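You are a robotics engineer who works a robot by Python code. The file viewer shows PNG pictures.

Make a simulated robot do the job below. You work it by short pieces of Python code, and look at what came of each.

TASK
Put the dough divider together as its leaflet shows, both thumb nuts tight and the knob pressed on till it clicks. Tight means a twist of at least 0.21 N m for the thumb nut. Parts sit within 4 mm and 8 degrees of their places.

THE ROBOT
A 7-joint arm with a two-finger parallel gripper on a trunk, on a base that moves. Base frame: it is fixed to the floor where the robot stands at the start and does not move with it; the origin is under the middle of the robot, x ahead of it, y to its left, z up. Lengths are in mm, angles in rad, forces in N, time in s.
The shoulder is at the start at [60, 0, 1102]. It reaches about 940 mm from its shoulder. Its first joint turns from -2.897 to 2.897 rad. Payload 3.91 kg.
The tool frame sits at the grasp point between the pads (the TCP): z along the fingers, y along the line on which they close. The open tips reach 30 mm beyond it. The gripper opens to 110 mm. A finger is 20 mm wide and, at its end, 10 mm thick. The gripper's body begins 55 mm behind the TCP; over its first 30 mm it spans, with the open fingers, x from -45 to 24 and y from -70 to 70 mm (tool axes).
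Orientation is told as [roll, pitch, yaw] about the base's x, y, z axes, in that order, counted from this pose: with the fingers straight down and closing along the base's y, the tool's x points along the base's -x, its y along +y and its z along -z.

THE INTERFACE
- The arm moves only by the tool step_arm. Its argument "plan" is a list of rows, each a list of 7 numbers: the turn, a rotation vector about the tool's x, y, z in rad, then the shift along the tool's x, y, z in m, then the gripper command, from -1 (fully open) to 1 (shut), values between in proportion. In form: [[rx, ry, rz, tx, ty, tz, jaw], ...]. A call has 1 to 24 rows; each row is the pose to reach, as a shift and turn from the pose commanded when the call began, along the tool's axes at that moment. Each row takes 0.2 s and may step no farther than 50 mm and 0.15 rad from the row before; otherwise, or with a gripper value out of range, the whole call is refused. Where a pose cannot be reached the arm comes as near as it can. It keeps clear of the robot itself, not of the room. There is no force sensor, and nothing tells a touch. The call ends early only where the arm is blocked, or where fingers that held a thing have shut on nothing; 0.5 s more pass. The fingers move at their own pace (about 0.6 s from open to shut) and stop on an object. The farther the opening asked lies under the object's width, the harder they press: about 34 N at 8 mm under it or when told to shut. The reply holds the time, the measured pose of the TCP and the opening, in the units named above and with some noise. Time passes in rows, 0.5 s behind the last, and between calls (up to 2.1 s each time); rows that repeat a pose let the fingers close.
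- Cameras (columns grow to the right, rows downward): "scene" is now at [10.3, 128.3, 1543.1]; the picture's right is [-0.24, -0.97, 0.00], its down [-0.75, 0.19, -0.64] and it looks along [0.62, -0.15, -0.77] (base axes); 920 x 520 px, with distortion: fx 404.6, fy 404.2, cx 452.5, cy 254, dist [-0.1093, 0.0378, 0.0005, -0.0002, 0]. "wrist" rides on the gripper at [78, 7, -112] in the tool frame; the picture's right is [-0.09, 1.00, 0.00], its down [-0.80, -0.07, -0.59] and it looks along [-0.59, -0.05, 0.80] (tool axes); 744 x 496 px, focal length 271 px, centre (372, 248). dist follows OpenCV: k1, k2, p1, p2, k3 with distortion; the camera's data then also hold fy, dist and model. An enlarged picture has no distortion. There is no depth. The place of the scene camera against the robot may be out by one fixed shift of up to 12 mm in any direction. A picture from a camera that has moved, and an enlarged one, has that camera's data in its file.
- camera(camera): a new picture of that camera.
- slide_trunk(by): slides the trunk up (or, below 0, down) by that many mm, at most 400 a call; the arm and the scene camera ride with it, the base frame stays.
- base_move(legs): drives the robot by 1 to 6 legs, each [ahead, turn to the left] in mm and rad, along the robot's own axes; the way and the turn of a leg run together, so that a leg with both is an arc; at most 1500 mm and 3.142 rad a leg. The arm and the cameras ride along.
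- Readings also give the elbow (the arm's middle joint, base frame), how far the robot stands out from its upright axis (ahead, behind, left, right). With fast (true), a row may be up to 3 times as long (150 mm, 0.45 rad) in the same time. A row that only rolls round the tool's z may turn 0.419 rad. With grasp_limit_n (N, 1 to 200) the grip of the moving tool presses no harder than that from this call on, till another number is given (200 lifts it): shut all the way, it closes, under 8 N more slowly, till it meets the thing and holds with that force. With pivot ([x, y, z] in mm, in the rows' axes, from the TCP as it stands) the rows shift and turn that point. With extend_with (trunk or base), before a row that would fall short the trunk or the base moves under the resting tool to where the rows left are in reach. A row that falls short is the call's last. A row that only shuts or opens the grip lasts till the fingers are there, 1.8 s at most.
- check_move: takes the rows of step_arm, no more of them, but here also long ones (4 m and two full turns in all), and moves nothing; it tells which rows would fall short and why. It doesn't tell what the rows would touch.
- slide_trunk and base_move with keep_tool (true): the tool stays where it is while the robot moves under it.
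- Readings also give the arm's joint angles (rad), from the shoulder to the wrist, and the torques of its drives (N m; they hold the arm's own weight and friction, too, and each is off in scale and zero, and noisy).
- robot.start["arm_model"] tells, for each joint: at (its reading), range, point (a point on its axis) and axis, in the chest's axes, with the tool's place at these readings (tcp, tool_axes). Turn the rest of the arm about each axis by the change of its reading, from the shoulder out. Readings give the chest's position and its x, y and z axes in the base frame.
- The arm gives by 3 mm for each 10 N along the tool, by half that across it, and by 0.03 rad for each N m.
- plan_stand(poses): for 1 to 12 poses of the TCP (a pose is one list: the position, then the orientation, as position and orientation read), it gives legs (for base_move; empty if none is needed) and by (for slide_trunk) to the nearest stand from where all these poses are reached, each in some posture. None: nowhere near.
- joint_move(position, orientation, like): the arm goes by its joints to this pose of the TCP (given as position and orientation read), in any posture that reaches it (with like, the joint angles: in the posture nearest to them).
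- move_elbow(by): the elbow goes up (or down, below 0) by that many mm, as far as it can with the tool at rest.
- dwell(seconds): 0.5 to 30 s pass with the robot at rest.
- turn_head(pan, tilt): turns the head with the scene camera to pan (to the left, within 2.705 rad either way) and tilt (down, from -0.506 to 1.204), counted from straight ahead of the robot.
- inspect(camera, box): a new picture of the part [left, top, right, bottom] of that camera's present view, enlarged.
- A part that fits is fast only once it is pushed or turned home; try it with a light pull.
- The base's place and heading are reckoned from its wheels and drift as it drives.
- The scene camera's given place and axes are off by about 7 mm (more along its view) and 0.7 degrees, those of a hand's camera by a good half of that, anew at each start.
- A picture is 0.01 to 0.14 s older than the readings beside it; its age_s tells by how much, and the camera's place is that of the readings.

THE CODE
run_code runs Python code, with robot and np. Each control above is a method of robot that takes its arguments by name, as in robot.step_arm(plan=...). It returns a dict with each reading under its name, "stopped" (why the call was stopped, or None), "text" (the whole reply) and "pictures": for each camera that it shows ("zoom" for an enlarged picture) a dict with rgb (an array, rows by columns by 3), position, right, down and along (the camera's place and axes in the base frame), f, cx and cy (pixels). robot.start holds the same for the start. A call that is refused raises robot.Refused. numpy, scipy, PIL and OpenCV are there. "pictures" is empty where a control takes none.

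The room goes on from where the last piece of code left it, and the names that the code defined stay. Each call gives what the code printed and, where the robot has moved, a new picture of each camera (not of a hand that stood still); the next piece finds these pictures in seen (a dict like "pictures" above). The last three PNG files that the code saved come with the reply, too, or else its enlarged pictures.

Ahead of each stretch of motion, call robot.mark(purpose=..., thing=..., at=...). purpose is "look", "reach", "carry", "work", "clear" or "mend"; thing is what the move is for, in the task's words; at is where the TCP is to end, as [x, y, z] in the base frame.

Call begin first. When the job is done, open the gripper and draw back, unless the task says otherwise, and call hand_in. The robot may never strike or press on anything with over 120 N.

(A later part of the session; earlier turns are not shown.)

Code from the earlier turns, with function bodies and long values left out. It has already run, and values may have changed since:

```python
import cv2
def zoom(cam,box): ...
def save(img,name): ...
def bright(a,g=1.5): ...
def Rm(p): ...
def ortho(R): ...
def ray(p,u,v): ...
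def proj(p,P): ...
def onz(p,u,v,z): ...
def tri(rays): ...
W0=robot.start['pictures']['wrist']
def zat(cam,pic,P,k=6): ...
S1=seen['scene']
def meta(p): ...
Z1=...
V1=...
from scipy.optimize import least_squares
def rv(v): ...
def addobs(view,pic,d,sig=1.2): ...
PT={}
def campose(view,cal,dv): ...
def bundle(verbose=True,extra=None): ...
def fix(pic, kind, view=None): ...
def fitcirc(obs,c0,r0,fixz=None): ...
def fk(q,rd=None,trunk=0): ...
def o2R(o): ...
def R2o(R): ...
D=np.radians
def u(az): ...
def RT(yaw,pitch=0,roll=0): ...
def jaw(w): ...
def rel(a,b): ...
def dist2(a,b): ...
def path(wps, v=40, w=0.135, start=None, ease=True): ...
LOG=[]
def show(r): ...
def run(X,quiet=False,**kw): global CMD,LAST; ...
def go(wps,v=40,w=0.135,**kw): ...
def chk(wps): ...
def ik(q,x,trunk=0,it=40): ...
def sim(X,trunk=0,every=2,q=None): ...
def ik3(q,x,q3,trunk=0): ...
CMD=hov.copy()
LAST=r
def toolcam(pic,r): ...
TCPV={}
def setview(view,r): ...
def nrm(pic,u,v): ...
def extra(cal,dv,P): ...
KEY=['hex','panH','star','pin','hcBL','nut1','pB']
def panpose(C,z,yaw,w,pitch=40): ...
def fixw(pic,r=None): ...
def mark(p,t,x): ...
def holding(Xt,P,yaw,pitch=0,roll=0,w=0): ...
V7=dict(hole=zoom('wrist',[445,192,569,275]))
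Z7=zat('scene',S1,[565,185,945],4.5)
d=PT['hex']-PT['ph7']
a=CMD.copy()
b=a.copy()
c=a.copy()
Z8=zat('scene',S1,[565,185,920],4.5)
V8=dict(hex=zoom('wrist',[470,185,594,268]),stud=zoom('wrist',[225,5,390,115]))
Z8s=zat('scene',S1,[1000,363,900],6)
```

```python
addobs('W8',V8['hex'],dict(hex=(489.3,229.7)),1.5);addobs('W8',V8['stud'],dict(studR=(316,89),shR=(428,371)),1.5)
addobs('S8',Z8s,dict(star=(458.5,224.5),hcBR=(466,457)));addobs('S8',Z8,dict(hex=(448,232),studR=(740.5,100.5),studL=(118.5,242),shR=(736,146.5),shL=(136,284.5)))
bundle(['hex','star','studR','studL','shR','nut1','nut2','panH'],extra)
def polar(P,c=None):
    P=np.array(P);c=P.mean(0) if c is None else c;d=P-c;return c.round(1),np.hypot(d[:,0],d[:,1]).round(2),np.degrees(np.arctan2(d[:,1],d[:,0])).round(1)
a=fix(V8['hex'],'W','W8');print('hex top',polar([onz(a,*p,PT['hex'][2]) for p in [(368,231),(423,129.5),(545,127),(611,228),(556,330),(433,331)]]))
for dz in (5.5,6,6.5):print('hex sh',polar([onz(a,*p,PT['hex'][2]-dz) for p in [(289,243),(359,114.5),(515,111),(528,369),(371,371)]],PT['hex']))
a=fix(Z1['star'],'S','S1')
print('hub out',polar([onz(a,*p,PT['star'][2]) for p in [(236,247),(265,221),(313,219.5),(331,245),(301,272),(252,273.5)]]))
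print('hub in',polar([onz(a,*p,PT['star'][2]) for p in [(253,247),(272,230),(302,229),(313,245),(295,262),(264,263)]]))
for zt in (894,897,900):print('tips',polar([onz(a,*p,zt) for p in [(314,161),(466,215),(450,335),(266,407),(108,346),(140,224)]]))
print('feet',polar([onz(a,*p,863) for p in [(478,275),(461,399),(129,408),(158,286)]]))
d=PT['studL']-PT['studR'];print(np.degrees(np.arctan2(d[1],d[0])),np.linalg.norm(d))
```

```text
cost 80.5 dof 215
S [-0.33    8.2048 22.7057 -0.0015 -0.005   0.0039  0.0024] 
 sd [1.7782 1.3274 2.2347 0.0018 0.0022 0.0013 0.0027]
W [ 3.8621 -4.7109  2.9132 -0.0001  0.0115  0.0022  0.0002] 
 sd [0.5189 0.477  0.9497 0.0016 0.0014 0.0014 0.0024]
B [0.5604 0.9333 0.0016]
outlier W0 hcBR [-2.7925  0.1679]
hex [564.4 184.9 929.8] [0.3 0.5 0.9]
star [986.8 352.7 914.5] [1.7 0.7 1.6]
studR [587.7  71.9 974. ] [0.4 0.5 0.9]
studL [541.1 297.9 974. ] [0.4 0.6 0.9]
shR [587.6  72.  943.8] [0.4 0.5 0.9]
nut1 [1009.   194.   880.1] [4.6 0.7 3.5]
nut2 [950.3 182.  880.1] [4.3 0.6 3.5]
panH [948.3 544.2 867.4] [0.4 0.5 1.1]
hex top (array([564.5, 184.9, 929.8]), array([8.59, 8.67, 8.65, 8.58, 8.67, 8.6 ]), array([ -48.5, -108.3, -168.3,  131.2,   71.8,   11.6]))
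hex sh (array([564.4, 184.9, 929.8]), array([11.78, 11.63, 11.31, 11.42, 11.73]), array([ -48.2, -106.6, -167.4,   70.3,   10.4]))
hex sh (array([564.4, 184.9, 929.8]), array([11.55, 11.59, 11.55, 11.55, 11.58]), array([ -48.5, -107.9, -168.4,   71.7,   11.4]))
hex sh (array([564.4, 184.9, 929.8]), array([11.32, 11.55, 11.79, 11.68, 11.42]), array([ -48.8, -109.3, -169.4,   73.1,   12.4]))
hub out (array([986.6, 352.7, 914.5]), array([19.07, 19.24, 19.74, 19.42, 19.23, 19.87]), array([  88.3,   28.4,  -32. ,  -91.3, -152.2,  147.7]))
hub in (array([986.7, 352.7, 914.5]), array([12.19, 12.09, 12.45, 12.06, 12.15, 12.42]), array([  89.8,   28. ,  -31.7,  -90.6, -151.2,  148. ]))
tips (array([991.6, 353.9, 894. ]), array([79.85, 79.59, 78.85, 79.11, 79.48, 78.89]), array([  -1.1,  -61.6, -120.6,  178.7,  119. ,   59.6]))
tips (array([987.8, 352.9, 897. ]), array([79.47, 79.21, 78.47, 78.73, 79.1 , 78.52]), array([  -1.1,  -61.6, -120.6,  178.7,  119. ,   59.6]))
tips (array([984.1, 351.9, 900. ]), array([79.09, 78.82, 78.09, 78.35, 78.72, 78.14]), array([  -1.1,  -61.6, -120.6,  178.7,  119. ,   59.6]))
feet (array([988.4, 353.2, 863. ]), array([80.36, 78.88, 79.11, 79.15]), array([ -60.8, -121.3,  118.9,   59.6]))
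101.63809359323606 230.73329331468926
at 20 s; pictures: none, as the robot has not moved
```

```python
STAR=np.array([987.0,352.8]);GT=np.array([0,0,22.])
a=CMD.copy();a[6]=24;b=a.copy();b[2]+=40;b[:2]+=u(45)[:2]*6
mark('clear','pan',b)
X=[a]+list(path([b,[700,190,1040,41,24,0,45],holding(GT,[900,310,1010],31,-14,0,54),holding(GT,[*STAR,945],29,-22,0,54)],v=[22,42,42,30],start=a))
print(len(X));sim(X,every=4)
run(X[:4]);mark('reach','knife star',holding(GT,[*STAR,909],29,-22));r=run(X[4:])
setview('W9',LAST)
def zw(P,k=6):return zat('wrist',fixw(W0),P,k)
def zs(P,k=6):return zat('scene',fix(S1,'S'),P,k)
V9=dict(hub=zw([*STAR,905],5),all=zw([*STAR,890],2.2))
save(bright(V9['hub']['rgb']),'a.png');save(bright(V9['all']['rgb']),'b.png')
```

```text
17
[626. 130. 920.  45.  40.   0.  24.] [ 0.53  1.1   1.07  1.89 -0.88  1.61  0.43] el [ 607.  -57. 1259.] wr [ 720.  223. 1077.]
[ 658.  157. 1010.   43.   34.    0.   34.] [ 0.55  0.97  1.2   1.78 -0.78  1.7   0.37] el [ 583.  -53. 1305.] wr [ 741.  236. 1181.]
[ 780.  242. 1038.   37.    7.    0.   51.] [ 0.46  1.    1.25  1.48 -0.91  1.46  0.39] el [ 595.  -25. 1296.] wr [ 799.  256. 1242.]
[ 911.  315. 1028.   31.  -16.    0.   54.] [ 0.28  1.13  1.19  1.14 -1.12  1.19  0.4 ] el [ 623.   31. 1250.] wr [ 863.  287. 1225.]
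[980. 349. 965.  29. -22.   0.  54.] [ 0.11  1.32  1.13  0.8  -1.2   1.08  0.3 ] el [ 640.   90. 1180.] wr [ 913.  311. 1155.]
t 21.6 stop None pos [637.3, 142.3, 980.6] err [-1.1  1.7  0.3] rot err [ 0.0037 -0.0026  0.0053] w 26.7
   q [0.546, 1.007, 1.155, 1.847, -0.798, 1.693, 0.393] tau [-0.03, -18.03, 6.2, -3.56, 0.29, 0.67, 0.03] elbow [590.9, -57.8, 1289.9] chest z 1101.4
t 24.8 stop None pos [979.6, 349.5, 964.6] err [-0.2  0.7 -0.8] rot err [ 0.0039 -0.0013  0.004 ] w 53.5
   q [0.108, 1.312, 1.108, 0.801, -1.173, 1.066, 0.302] tau [0.5, -28.36, 5.3, -3.99, -0.19, -0.46, 0.02] elbow [638.6, 89.2, 1183.1] chest z 1101.9
at 25 s; pictures: scene, wrist, a.png, b.png
```

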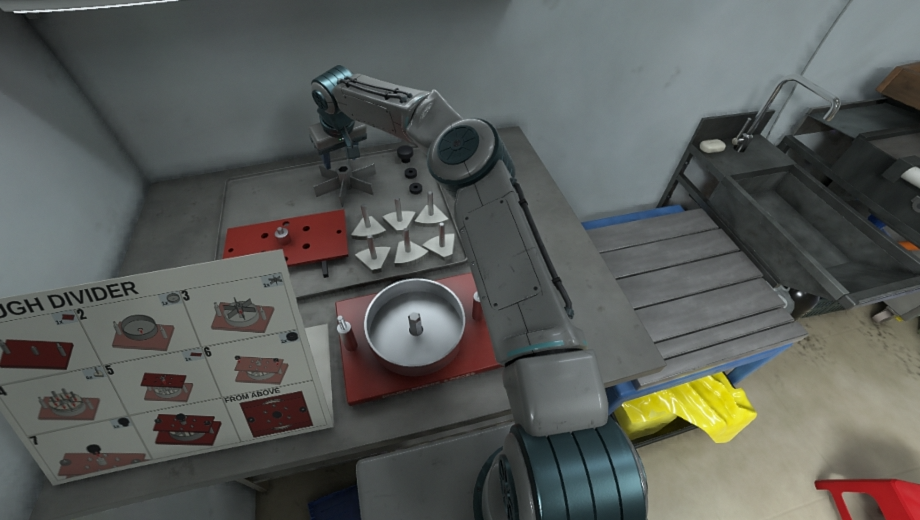

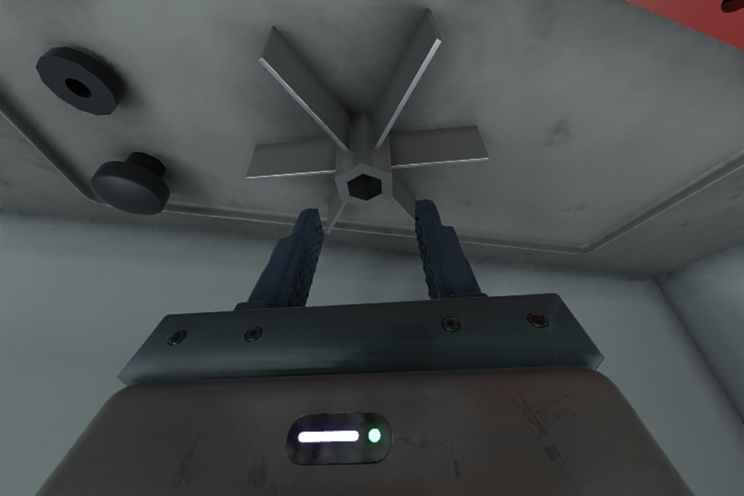

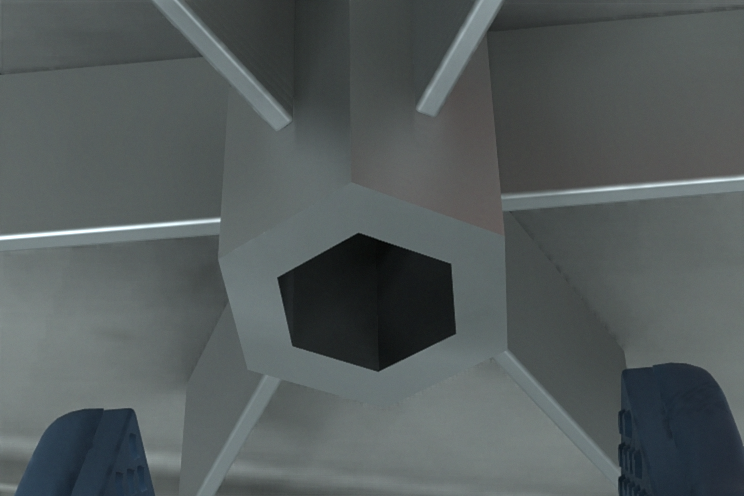

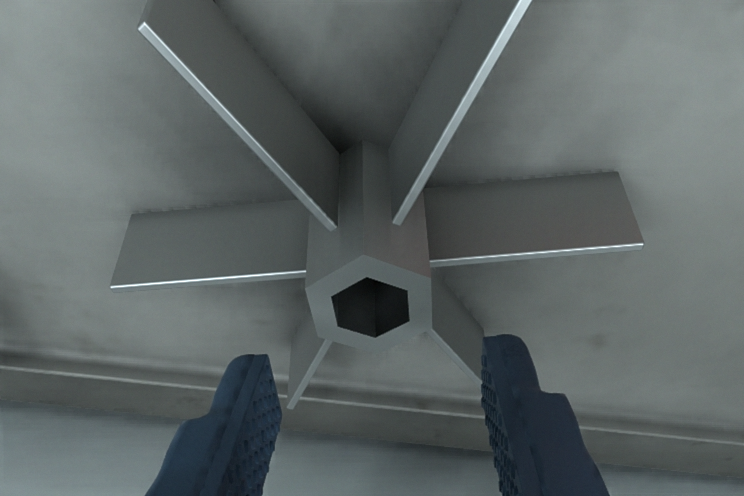

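```python
R9_=LAST
V9['nut']=zoom('wrist',[18,38,142,121]);V9['knob']=zoom('wrist',[68,142,192,225])
Z9=zs([1020,260,900])
hp=[(359,233),(451,264),(456,333.5),(378,371),(292,346),(278,278)]
a=fixw(V9['hub']);c=np.mean([onz(a,*p,914.5) for p in hp],0);print(polar([onz(a,*p,914.5) for p in hp]))
addobs('W9',V9['hub'],dict(star=proj(a,c)[0]),1.5)
save(bright(np.hstack([V9['nut']['rgb'],V9['knob']['rgb']]),2.2),'a.png');save(bright(Z9['rgb'],2),'b.png')
```

```text
(array([987.7, 352.5, 914.5]), array([12.  , 12.02, 12.05, 11.95, 12.08, 11.96]), array([-151.6,  148.5,   88.7,   28.4,  -31.6,  -91.2]))
at 25 s; pictures: a.png, b.png
```

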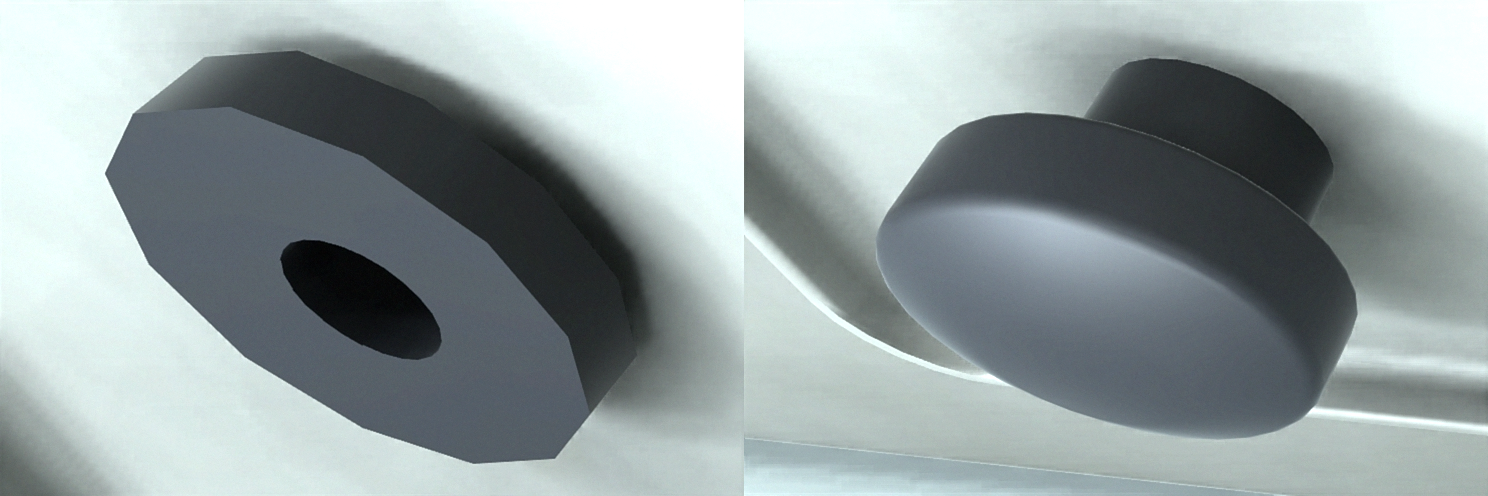

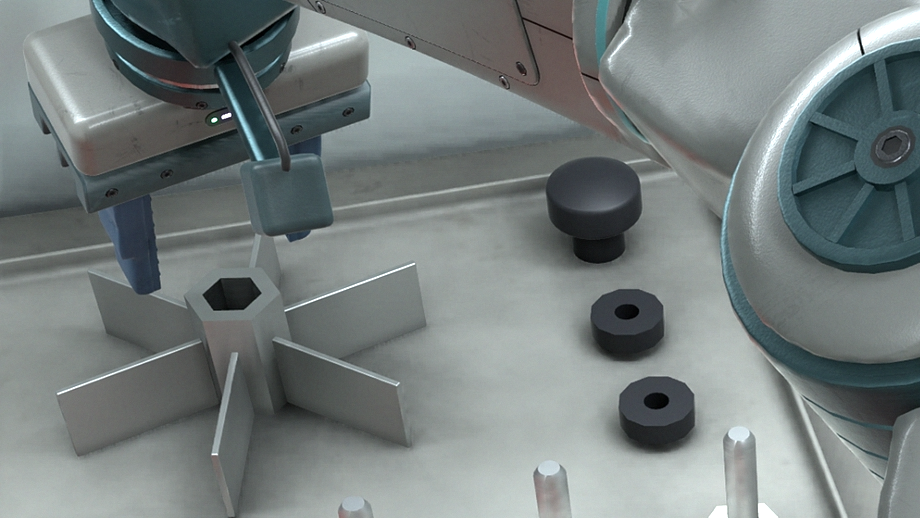

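```python
a=fixw(V9['nut']);npx=[(132,114),(231,107),(363,156),(486,242),(568,336),(589,413),(555,458),(474,463.5),(362,427),(245,356),(149,264),(105,174)]
c=np.mean([onz(a,*p,880) for p in npx],0);addobs('W9',V9['nut'],dict(nut1=proj(a,c)[0]),1.5)
addobs('S9',Z9,dict(star=(231.5,294),nut1=(626.5,311.5),nut2=(656,401),pF=(738.5,434),pE=(548.5,468)))
bundle(['star','nut1','nut2','hex'],extra)
a=fix(V9['nut'],'W','W9');print(polar([onz(a,*p,PT['nut1'][2]) for p in npx]))
a=fix(V9['all'],'W','W9');b=fix(Z9,'S','S9');print('tips',tri([ray(a,111,289),ray(b,415,263)]),tri([ray(a,643,246),ray(b,56,394)]))
STAR=PT['star'][:2].copy()
g=holding(GT,[*STAR,PT['star'][2]-5.8],28.7,-22,0,52)
r=go([g],v=14)
w=robot.camera(camera='wrist')['pictures']['wrist'];V10=zw(PT['star'],5)
im=V10['rgb'].copy()
for p in proj(fixw(V10),[PT['star']+12*u(28.6+60*k) for k in range(6)]):cv2.circle(im,tuple(int(x) for x in p),3,(255,0,0),-1)
save(bright(im),'a.png')
```

```text
cost 82.8 dof 229
S [-0.3911  8.0057 22.4849 -0.0013 -0.005   0.0036  0.0028] 
 sd [1.4828 1.2899 2.2094 0.0017 0.0018 0.0011 0.0027]
W [ 4.013  -4.6214  2.7147 -0.0005  0.0117  0.002   0.0003] 
 sd [0.4304 0.4261 0.7573 0.0015 0.0014 0.0012 0.0024]
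B [0.6535 1.062  0.0014]
outlier W0 hcBR [-2.7149  0.215 ]
star [988.2 353.  913.7] [1.3 0.6 1.3]
nut1 [1011.1  194.2  878.3] [0.9 0.5 1. ]
nut2 [952.4 182.1 878.3] [1.  0.5 1. ]
hex [564.4 185.  930. ] [0.3 0.4 0.7]
(array([1011.1,  194.3,  878.3]), array([16.01, 15.99, 16.02, 15.94, 16.05, 15.96, 16.02, 16.05, 15.96, 15.91, 15.98, 16.  ]), array([-137.7, -168.4,  161.7,  131.8,  101.8,   71.7,   41.9,   11.9,  -18.4,  -48.4,  -78.4, -108.1]))
tips (array([1027.6146,  283.17  ,  895.775 ]), [0.10105703303728603, 0.10105703303692243]) (array([950.4621, 422.9384, 896.5237]), [0.22690562466529157, 0.2269056246651767])
t 26.0 stop None pos [980.7, 349.6, 928.0] err [-0.3  0.5 -0.3] rot err [ 0.0031 -0.0018  0.0018] w 53.5
   q [0.11, 1.368, 1.108, 0.806, -1.222, 1.025, 0.328] tau [-0.1, -27.63, 5.54, -4.03, 0.01, -0.25, -0.05] elbow [641.9, 90.4, 1161.0] chest z 1102.2
at 26 s; pictures: scene, wrist, a.png
```

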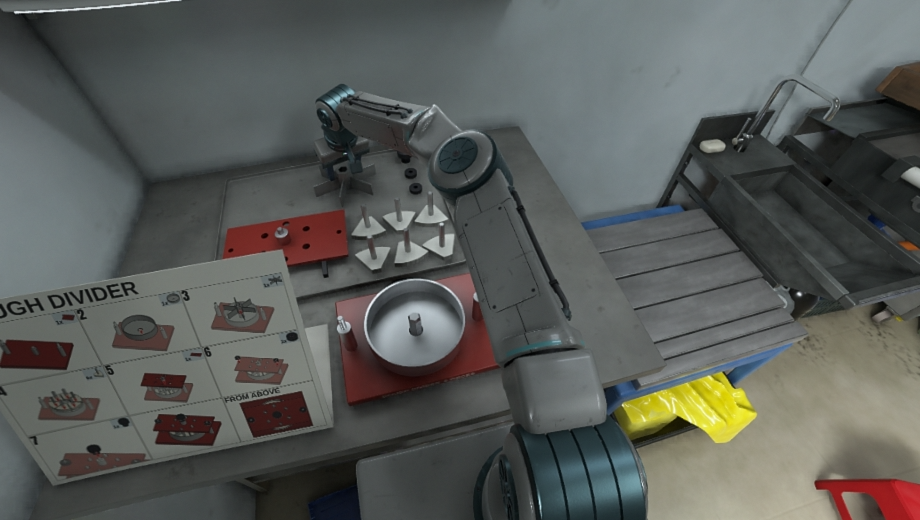

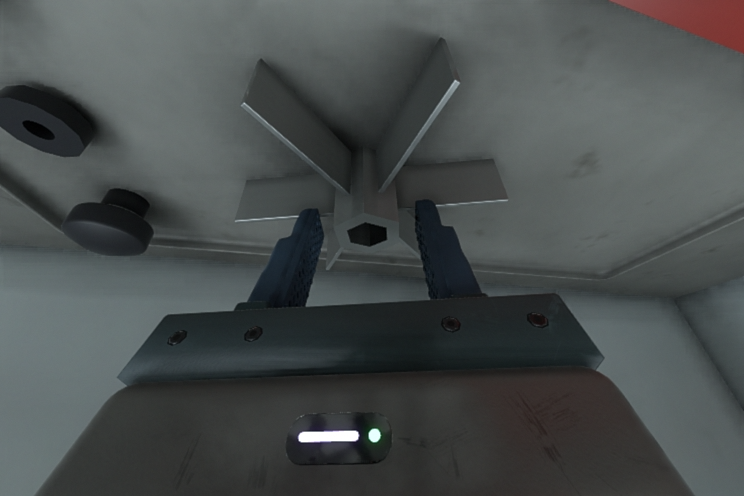

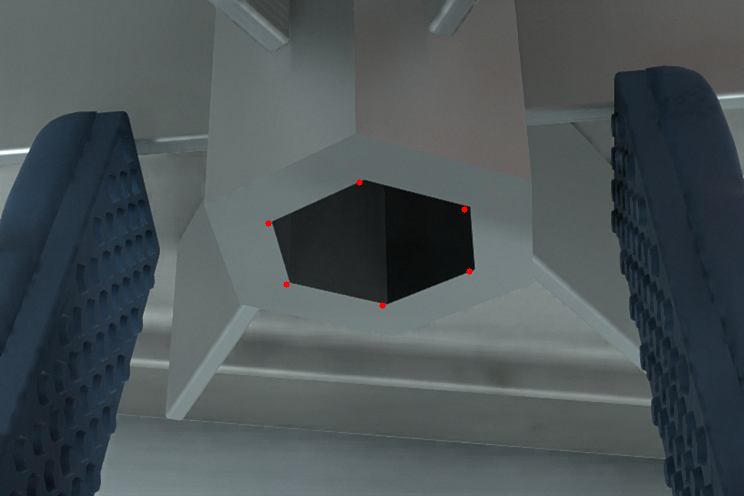

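```python
setview('W10',LAST);a=fixw(V10);c=np.mean([onz(a,*p,913.7) for p in [(363,180),(470,206.5),(474.5,269),(387,303),(290,282.5),(272,221.5)]],0);addobs('W10',V10,dict(star=proj(a,c)[0]),2)
p,R=TCPV['W10'];sT=R.T@(c-p);print(sT);sT[1]=0
HEX=PT['hex'].copy()
g=CMD.copy();g[6]=0
wps=[holding(sT,[*STAR,945],28.7,-22),holding(sT,[930,330,1030],38,-22),holding(sT,[680,215,1045],100,-22),holding(sT,[HEX[0]+8,HEX[1],1030],129,-22),holding(sT,[*HEX[:2],989],131.6,-22)]
X=path(wps,v=[16,36,42,32,16],start=g);print(len(X));sim(X,every=3);chk(wps)
r=run([g])
```

```text
[-1.8931 -0.1391 16.2133]
21
[981. 349. 937.  29. -22.   0.   0.] [ 0.11  1.36  1.11  0.81 -1.22  1.04  0.32] el [ 643.   91. 1167.] wr [ 914.  312. 1127.]
[ 961.  341. 1008.   32.  -22.    0.    0.] [ 0.18  1.23  1.17  0.93 -1.17  1.1   0.31] el [ 635.   64. 1215.] wr [ 896.  300. 1198.]
[ 876.  302. 1051.   48.  -22.    0.    0.] [ 0.47  1.08  1.31  1.39 -1.11  1.05  0.18] el [ 608.  -32. 1271.] wr [ 825.  244. 1241.]
[ 789.  255. 1057.   71.  -22.    0.    0.] [ 0.73  1.08  1.49  1.72 -1.04  1.05 -0.15] el [ 577. -114. 1279.] wr [ 763.  183. 1247.]
[ 707.  217. 1059.   93.  -22.    0.    0.] [ 0.92  1.14  1.65  1.94 -0.97  1.14 -0.47] el [ 551. -173. 1264.] wr [ 711.  140. 1249.]
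[ 625.  190. 1056.  116.  -22.    0.    0.] [ 1.02  1.21  1.76  2.13 -0.91  1.25 -0.75] el [ 534. -208. 1242.] wr [ 658.  121. 1246.]
[ 572.  179. 1027.  131.  -22.    0.    0.] [ 1.04  1.28  1.77  2.27 -0.93  1.29 -0.91] el [ 535. -220. 1217.] wr [ 622.  121. 1217.]
[ 570.  179. 1003.  132.  -22.    0.    0.] [ 1.04  1.31  1.71  2.29 -0.98  1.26 -0.91] el [ 539. -220. 1206.] wr [ 621.  122. 1193.]
every row is in reach
t 26.5 stop None pos [980.8, 349.7, 927.9] err [-0.2  0.6 -0.4] rot err [ 0.0023 -0.0022  0.0015] w 33.5
   q [0.108, 1.368, 1.108, 0.805, -1.222, 1.025, 0.328] tau [0.49, -28.28, 5.35, -3.6, -0.09, -0.61, 0.04] elbow [642.5, 92.9, 1164.2] chest z 1102.2
at 27 s; pictures: scene, wrist
```

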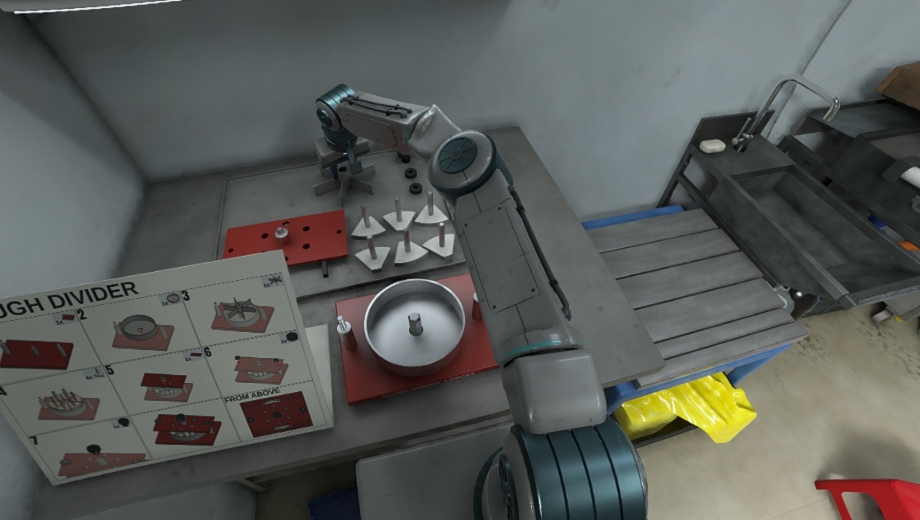

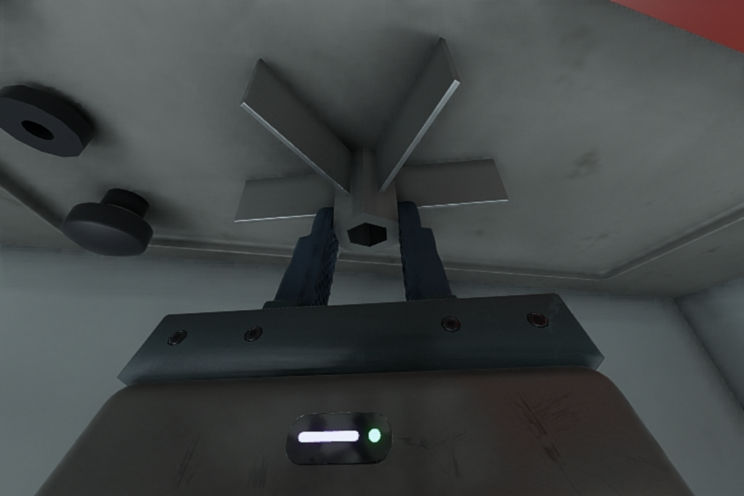

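```python
V11=zoom('wrist',[205,30,535,250])
mark('carry','knife star',holding(sT,[*HEX[:2],934],131.6,-22))
r=run(X);R12_=LAST;setview('W12',LAST)
V12=dict(all=zoom('wrist',[205,30,535,250]),post=zw(HEX+[0,0,-8],5))
Z12=zs([565,185,950],4.5)
save(bright(np.hstack([V11['rgb'],V12['all']['rgb']])),'a.png');save(bright(V12['post']['rgb']),'b.png');save(bright(Z12['rgb']),'c.png')
```

```text
t 31.2 stop None pos [569.9, 179.1, 1002.8] err [ 0.3 -0.1 -0.5] rot err [ 0.001   0.0034 -0.0041] w 33.6
   q [1.031, 1.323, 1.717, 2.285, -0.984, 1.269, -0.906] tau [0.43, -15.71, 7.58, -2.34, 0.37, -0.41, -0.01] elbow [539.0, -220.0, 1204.7] chest z 1102.1
at 31 s; pictures: scene, wrist, a.png, b.png, c.png
```

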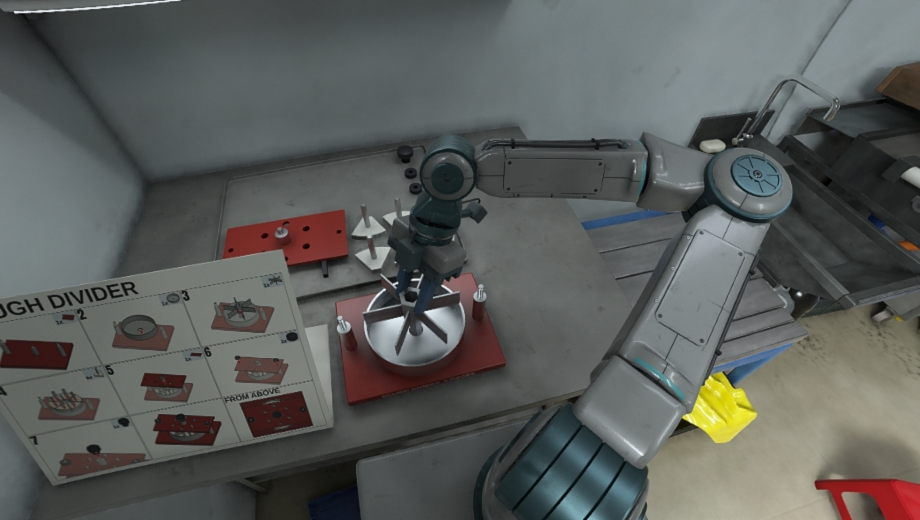

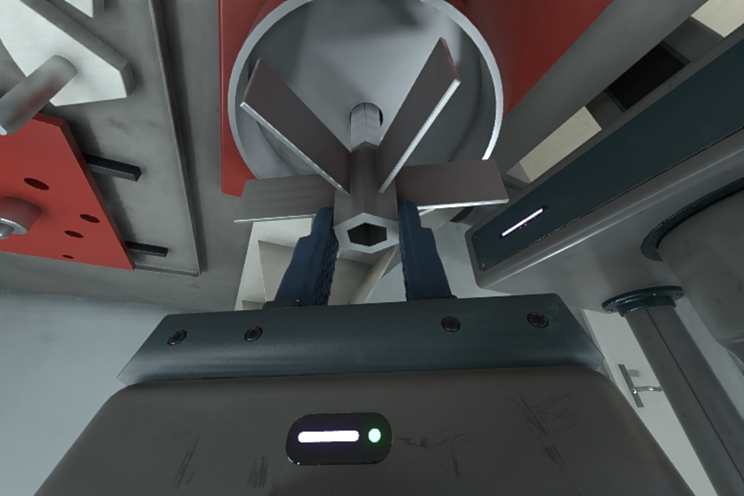

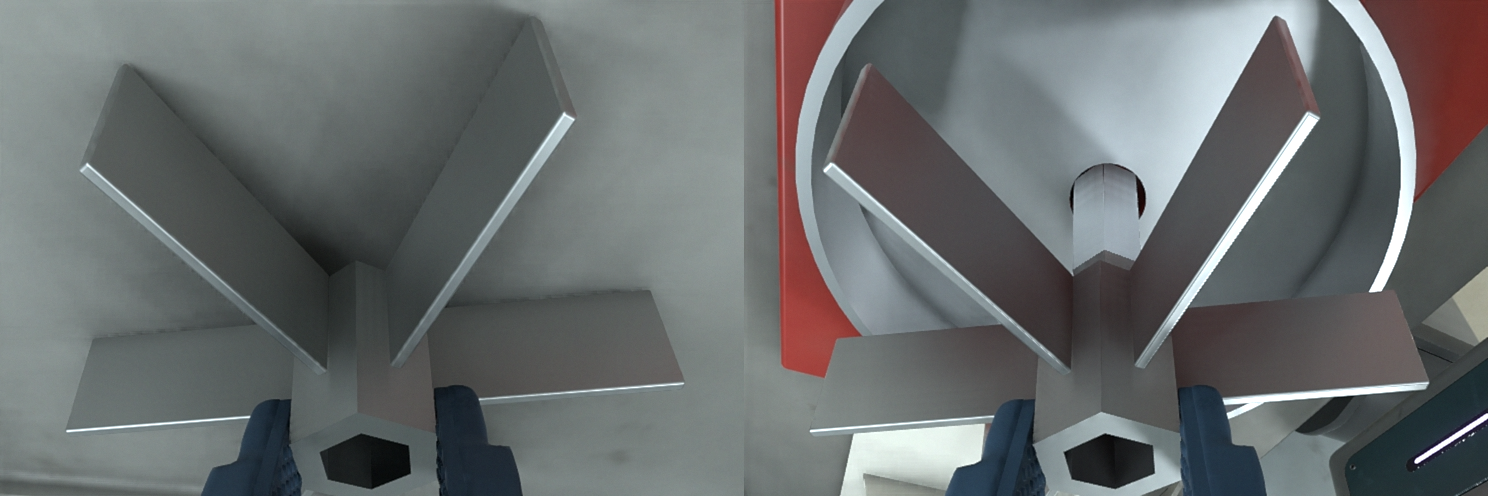

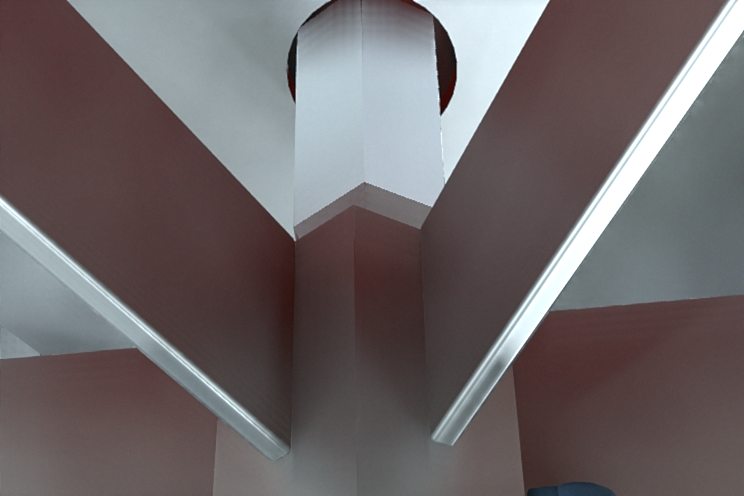

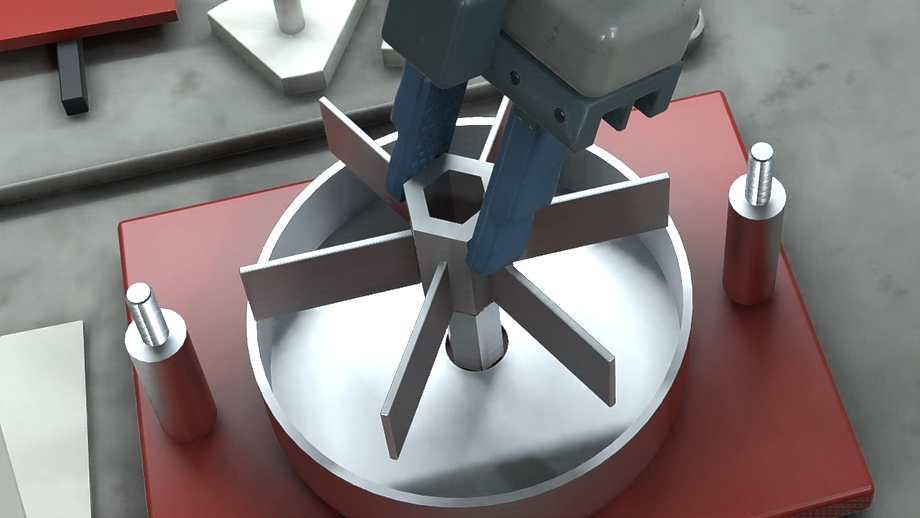

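```python
a=fixw(V12['post']);b=fix(Z12,'S')
pc=onz(a,365,182.5,HEX[2]-6)-11.55*u(-48.4);print('post by wrist',pc,HEX)
# hub bottom corner in the tool frame, from the picture on the tray
p,R=TCPV['W10'];hb=PT['star']+19.3*u(208.6);o,d=ray(fixw(V11,LOG[-2][1]),356,260.5);t=((hb-o)[:2]@d[:2])/(d[:2]@d[:2]);hb=o+t*d;print('hub foot on tray',hb)
hbT=R.T@(hb-p);p,R=TCPV['W12'];zb=(p+R@hbT)[2];print('hub by wrist',onz(a,354,205,zb)-19.3*u(-48.4),'top by tcp',p+R@sT)
ztop=(p+R@sT)[2]
print('scene studs',(onz(b,761.5,151,974)+onz(b,138,292.5,974))/2)
print('scene tips',polar([onz(b,*q,ztop-17.5) for q in [(321,98.5),(668,175.5),(613,359),(384,416),(240,269)]],HEX))
print('scene tips mid',(onz(b,321,98.5,ztop-17.5)+onz(b,613,359,ztop-17.5))/2,(onz(b,668,175.5,ztop-17.5)+onz(b,240,269,ztop-17.5))/2)
print('pan',fitcirc([(b,[(247,320),(692,300),(480,508),(300,447),(640,440),(470,117)])],[565,185,920],85,919.6))
```

```text
post by wrist [564.2459 184.5836 924.0344] [564.4055 185.0166 930.0344]
hub foot on tray [971.0534 344.2716 863.2042]
hub by wrist [564.5645 185.1232 938.0042] top by tcp [564.6778 184.9907 988.5003]
scene studs [564.8228 185.2319 974.    ]
scene tips (array([564.4, 185. , 930. ]), array([81.06, 79.01, 78.09, 78.98, 79.97]), array([  41.2,  -77.7, -138. ,  160.7,   99.8]))
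scene tips mid [565.8719 185.6011 971.0003] [566.0502 185.8284 971.0003]
pan (array([564.0844, 184.1014, 920.    ,  86.2834]), np.float64(1.5192774318396545))
at 31 s; pictures: none, as the robot has not moved
```

```python
def at(dx=0,dy=0,dz=0,dyaw=0,w=None,base=None):
    a=(CMD if base is None else np.array(base,float)).copy();a[:4]+=[dx,dy,dz,dyaw]
    if w is not None:a[6]=w
    return a
r=go([at(-0.3,-0.4,-5,0.3),at(-0.3,-0.4,-24,0.3)],v=6)
if abs(r['position'][2]-CMD[2])<2:
    r=go([at(dz=-30.5)],v=9)
Z13=zs([565,185,920],4.5);save(bright(Z13['rgb']),'c.png')
```

```text
t 32.6 stop None pos [571.0, 179.0, 977.8] err [ 1.7  0.2 -1.5] rot err [ 0.001   0.0034 -0.0003] w 33.6
   q [1.025, 1.344, 1.655, 2.3, -1.038, 1.236, -0.915] tau [0.03, -15.24, 8.21, -1.98, 0.44, -0.39, -0.04] elbow [545.7, -220.9, 1189.5] chest z 1102.1
t 34.0 stop None pos [569.9, 178.4, 948.7] err [ 0.6 -0.4 -0.1] rot err [ 0.0023  0.002  -0.0011] w 33.6
   q [1.016, 1.377, 1.583, 2.314, -1.114, 1.199, -0.909] tau [0.07, -16.05, 7.79, -0.95, 0.58, -0.3, 0.04] elbow [548.3, -222.6, 1176.6] chest z 1101.4
at 34 s; pictures: scene, wrist, c.png
```

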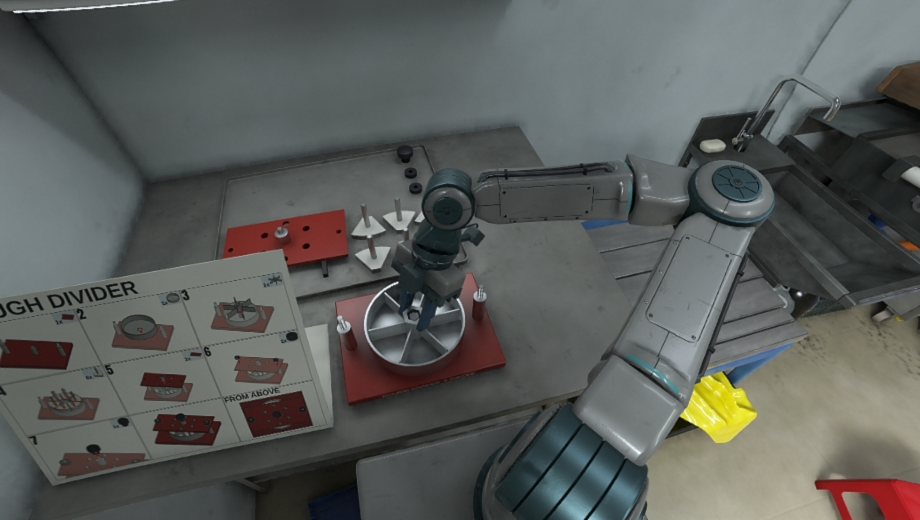

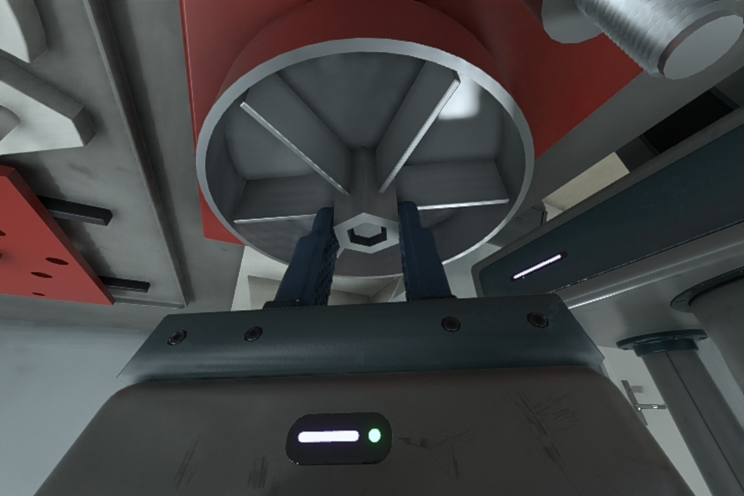

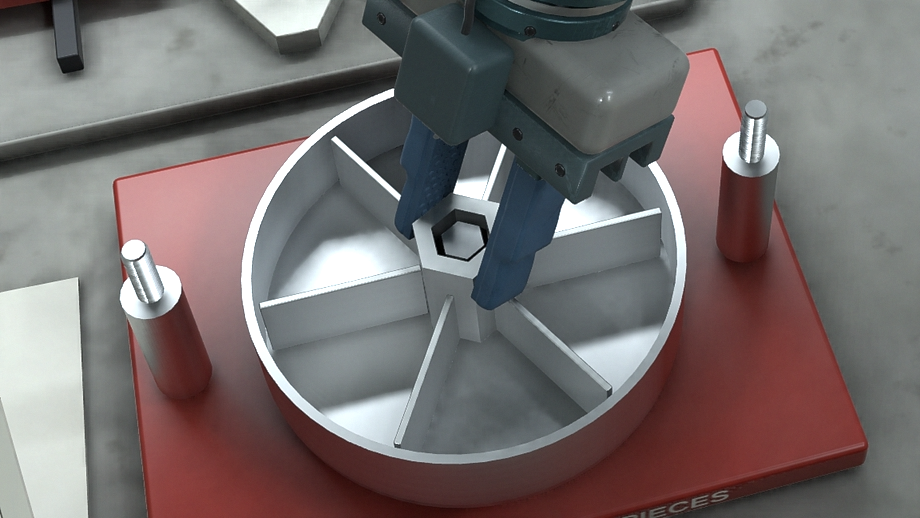

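```python
a=fix(Z1['pl'],'S','S1');b=fix(V1['pl'],'W','W1')
print(tri([ray(a,549,341),ray(b,274,118)]),tri([ray(a,127,278),ray(b,658,260)]),tri([ray(a,332,251),ray(b,437,263)]))
PC=dict(pA=[(149,398),(361,354),(248,487),(305,476)],pB=[(583,376),(384,447),(410,324)],pC=[(549,341),(739,275),(679,409),(727,392)],pD=[(332,251),(127,278),(248,169)],pE=[(313,170),(509,145),(400,252)],pF=[(702,187),(504,198),(621,101),(571,104)])
PA={}
for k,pp in PC.items():
    P=np.array([onz(a,*p,875.2) for p in pp]);d=P[0]-P[1];az=np.degrees(np.arctan2(d[1],d[0]))-90;PA[k]=az
    print(k,PT[k].round(1),round(az,1),((P-PT[k])@np.array([u(az),u(az+90)]).T).round(1).tolist())
print('holes',polar([PT[k] for k in ('h1','h2','h3','h4','h5','h6','hR','hL')]))
Z13p=zs([800,205,900]);im=Z13p['rgb'].copy()
for p in proj(fix(Z13p,'S'),[PT[k] for k in PC]):cv2.circle(im,tuple(int(x) for x in p),3,(255,0,0),-1)
save(im,'a.png')
```

```text
(array([768.4234, 169.9498, 876.2203]), [0.11851058656451625, 0.1185105865645163]) (array([807.5947, 322.0877, 877.1554]), [0.03443929829715612, 0.03443929829744964]) (array([816.1231, 248.3175, 876.9729]), [0.3339942201389717, 0.3339942201390444])
pA [740.3 269.3 941.1] 12.1 [[19.7, 37.2], [19.7, -37.6], [-28.5, 9.9], [-29.1, -9.4]]
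pB [754.8 199.6 941.1] -158.2 [[17.5, 37.4], [17.5, -37.0], [-31.4, -9.0]]
pC [765.  128.4 941.1] 21.5 [[19.4, 37.1], [19.4, -38.0], [-28.7, 8.2], [-28.9, -10.2]]
pD [830.5 288.1 941.1] -173.2 [[16.9, 37.6], [16.9, -36.7], [-31.3, 9.9]]
pE [845.  218.2 941.1] 6.8 [[20.3, 37.1], [20.3, -37.6], [-28.0, 9.0]]
pF [859.4 148.5 941.1] -179.1 [[17.3, 37.3], [17.3, -37.2], [-31.8, 9.4], [-31.6, -10.0]]
holes (array([793.1, 462.1, 883.4]), array([ 51.89,  52.11,  52.07,  52.01,  52.17,  52.21, 115.25, 115.22]), array([-110.4,  -50.5,    9.4,   69.6,  129.4, -170.4,  -80.5,   99.5]))
at 34 s; pictures: a.png
```

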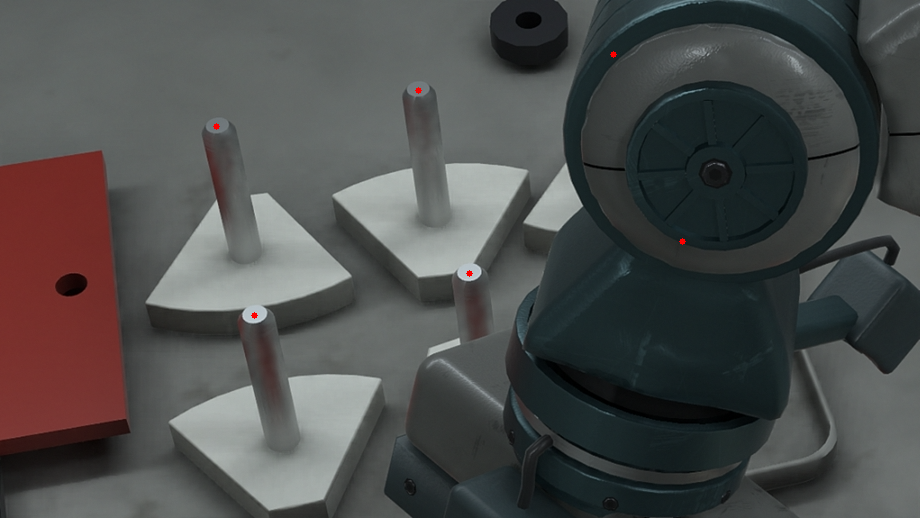

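```python
ZG=947.0
def pose(xy,z,yaw,w,pitch=0):return np.array([xy[0],xy[1],z,yaw,pitch,0,w],float)
SEC=np.array([[-30,-9.4],[18.4,-37.3]]+[[79.8*np.cos(t)-52.1,79.8*np.sin(t)] for t in np.linspace(-0.42,0.42,9)]+[[18.4,37.3],[-30,9.4]])
def secpts(c,az,z):return np.array([np.r_[c[:2],z]+a*u(az)+b*u(az+90) for a,b in SEC])
def dots(pic,fp,P,col=(255,0,0),g=1.2,im=None):
    im=bright(pic['rgb'],g) if im is None else im
    for p in proj(fp,P):
        if np.all(np.abs(p)<5000):cv2.circle(im,(int(round(p[0])),int(round(p[1]))),2,col,-1)
    return im
def ring(c,r,n=12):return np.array([np.array(c)+r*u(360*k/n) for k in range(n)])
def lookpick(k):
    v=zw(np.r_[PT[k][:2],895],2.2);P=np.vstack([secpts(PT[k],PA[k],876.8),ring(PT[k],4)])
    save(dots(v,fixw(v),P),'a.png');return v
k='pD';ya=96.8
a=at(w=50);b=at(dz=32,w=50)
mark('clear','knife star',b)
X=[a]+list(path([b,[650,215,1015,120,-12,0,40],pose(PT[k][:2]-[10,4],1005,ya+1,36),pose(PT[k],975,ya,36),pose(PT[k],ZG,ya,36)],v=[20,40,42,22,14],start=a))
sim(X,every=4);run(X[:3]);mark('reach','plunger',X[-1]);r=run(X[3:])
vp=lookpick(k)
```

```text
[569. 179. 949. 132. -22.   0.  50.] [ 1.02  1.38  1.58  2.32 -1.12  1.2  -0.91] el [ 548. -221. 1176.] wr [ 621.  122. 1139.]
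[ 630.  206. 1013.  123.  -14.    0.   42.] [ 0.9   1.21  1.66  2.13 -1.04  1.28 -0.78] el [ 563. -174. 1238.] wr [ 657.  164. 1211.]
[ 782.  269. 1011.  103.   -2.    0.   37.] [ 0.5   1.15  1.41  1.56 -1.13  1.4  -0.63] el [ 615.  -45. 1250.] wr [ 783.  262. 1215.]
[831. 288. 955.  97.   0.   0.  36.] [ 0.37  1.25  1.29  1.35 -1.19  1.39 -0.61] el [ 636.   -1. 1210.] wr [ 831.  288. 1160.]
[831. 288. 947.  97.   0.   0.  36.] [ 0.37  1.26  1.29  1.35 -1.2   1.37 -0.61] el [ 637.   -1. 1207.] wr [ 831.  288. 1152.]
t 35.3 stop None pos [571.7, 179.3, 979.1] err [ 2.4  0.5 -0.3] rot err [ 0.0015  0.0014 -0.0011] w 49.8
   q [1.025, 1.335, 1.656, 2.299, -1.033, 1.23, -0.916] tau [-0.37, -14.95, 7.13, -2.21, 0.41, -0.2, -0.04] elbow [544.0, -221.9, 1193.8] chest z 1101.4
t 37.9 stop None pos [830.6, 289.1, 947.5] err [0.1 1.  0.5] rot err [ 0.0002 -0.002   0.0005] w 35.8
   q [0.361, 1.267, 1.288, 1.347, -1.206, 1.375, -0.606] tau [0.17, -23.46, 7.78, -2.71, -0.04, -0.04, 0.03] elbow [636.2, 1.5, 1207.3] chest z 1102.4
at 38 s; pictures: scene, wrist, a.png
```

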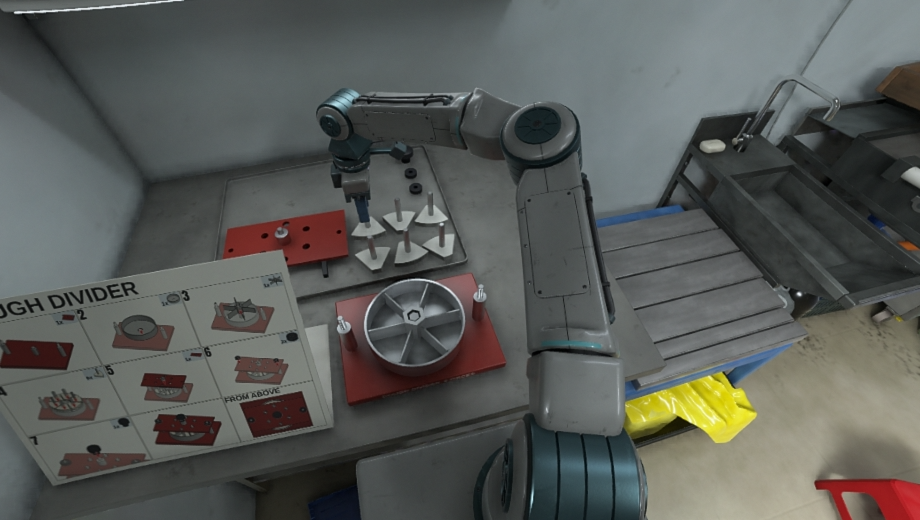

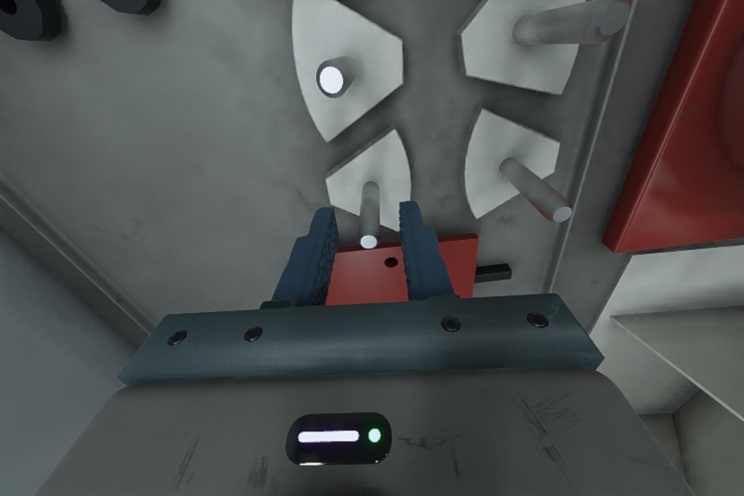

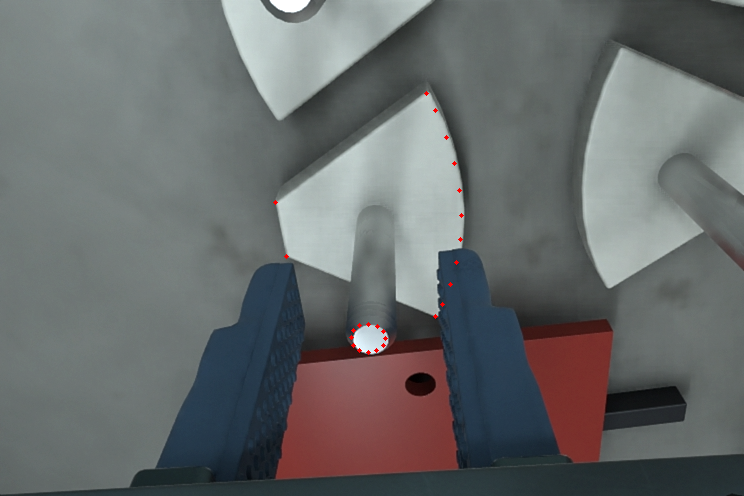

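```python
from scipy.ndimage import map_coordinates,gaussian_filter
def edgepts(pic,fp,P,N,rng=3.0,pol=-1,thr=2.5):
    # along the 3D normals N at the points P: place (mm) of the strongest step of brightness
    g=gaussian_filter(pic['rgb'].astype(float).mean(2),0.8);s=np.arange(-rng,rng+.01,0.05);out=[]
    H,W=g.shape
    for p,n in zip(P,N):
        uv=proj(fp,p+s[:,None]*n)
        if uv.min()<3 or uv[:,0].max()>W-4 or uv[:,1].max()>H-4:out.append(np.nan);continue
        c=pic['rgb'][uv[:,1].astype(int),uv[:,0].astype(int)].astype(float)
        if ((c[:,2]>1.45*c[:,0]+3)).any():out.append(np.nan);continue
        val=map_coordinates(g,[uv[:,1]-.5,uv[:,0]-.5],order=1);dpx=np.linalg.norm(uv[1]-uv[0])
        d=gaussian_filter(np.gradient(val)/dpx,2);d=np.abs(d) if pol==0 else d*pol
        pk=[i for i in range(2,len(d)-2) if d[i]>=d[i-1] and d[i]>d[i+1] and d[i]>max(thr,0.5*d.max())]
        out.append(s[pk[0]] if pk else np.nan)
    return np.array(out)
def secmodel():
    P=[];N=[]
    for sg in (1,-1):
        a,b=np.array([-30,9.4*sg]),np.array([18.4,37.3*sg])
        for t in np.linspace(.08,.92,14):P.append(a+(b-a)*t);N.append([-.5,.866*sg])
    for t in np.linspace(-.44,.44,20):P.append([79.8*np.cos(t)-52.1,79.8*np.sin(t)]);N.append([np.cos(t),np.sin(t)])
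    for y in np.linspace(-6,6,5):P.append([-30,y]);N.append([-1,0])
    return np.array(P),np.array(N)
def fitsec(pic,fp,c,az,z):
    P2,N2=secmodel();x=np.r_[c[:2],az]
    for it in range(3):
        B=np.array([u(x[2]),u(x[2]+90)]);P=np.r_[x[:2],z]+P2@B;N=N2@B
        e=edgepts(pic,fp,P,N,3 if it==0 else 1.5);ok=~np.isnan(e)
        J=np.c_[N[:,:2],D(P2[:,0]*N2[:,1]-P2[:,1]*N2[:,0]),np.ones(len(e))][ok]
        s=least_squares(lambda d:J@d-e[ok],np.zeros(4),loss='cauchy',f_scale=0.15);x=x+s.x[:3]
    print('sector',x.round(2),'n',ok.sum(),'mad',np.median(np.abs(s.fun)).round(2),'grow',s.x[3].round(2));return x
def fitring(pic,fp,c,r,rng=2.0,pol=-1,n=36,quiet=False,thr=2.5):
    c=np.array(c,float);N=np.array([u(360*k/n) for k in range(n)])
    for it in range(3):
        e=edgepts(pic,fp,c+r*N,N,rng if it==0 else min(rng,1.0),pol,thr);ok=~np.isnan(e);J=np.c_[N[:,:2],np.ones(n)][ok]
        s=least_squares(lambda d:J@d-e[ok],np.zeros(3),loss='cauchy',f_scale=0.15);c[:2]+=s.x[:2];r+=s.x[2]
    if not quiet:print('ring',c.round(2),'r',round(r,2),'n',ok.sum(),'mad',np.median(np.abs(s.fun)).round(2))
    return c
setview('W14',LAST)
for kk in ('pD','pE','pA'):
    v=zw(PT[kk]);f=fixw(v);c=fitring(v,f,PT[kk],4);print(kk,PT[kk]);addobs('W14',v,{kk:proj(f,c)[0]},2)
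fitsec(vp,fixw(vp),PT[k],PA[k],876.8)
z=zs([565,185,920],5);f=fix(z,'S');fitring(z,f,[564.4,185,919.6],85.4)
for kk in ('studR','studL'):fitring(z,f,PT[kk],4,1.5);print(PT[kk])
save(dots(z,f,[np.r_[HEX[:2],917]+rr_*u(41.6+60*i) for i in range(6) for rr_ in (30,50,70,78)]),'b.png')
```

```text
ring [829.83 288.58 941.11] r 4.06 n 36 mad 0.0
pD [830.5381 288.1265 941.1129]
ring [844.49 218.34 941.11] r 4.05 n 36 mad 0.01
pE [845.0121 218.2277 941.1139]
ring [738.85 269.57 941.11] r 4.04 n 36 mad 0.01
pA [740.3459 269.2615 941.1128]
sector [ 829.79  288.18 -173.15] n 42 mad 0.06 grow 0.35
ring [564.64 184.71 919.6 ] r 85.91 n 36 mad 0.05
ring [587.96  71.98 974.13] r 4.0 n 36 mad 0.04
[587.6313  72.0461 974.1294]
ring [541.44 298.18 974.13] r 4.03 n 36 mad 0.01
[541.1804 297.9951 974.1292]
at 38 s; pictures: b.png
```

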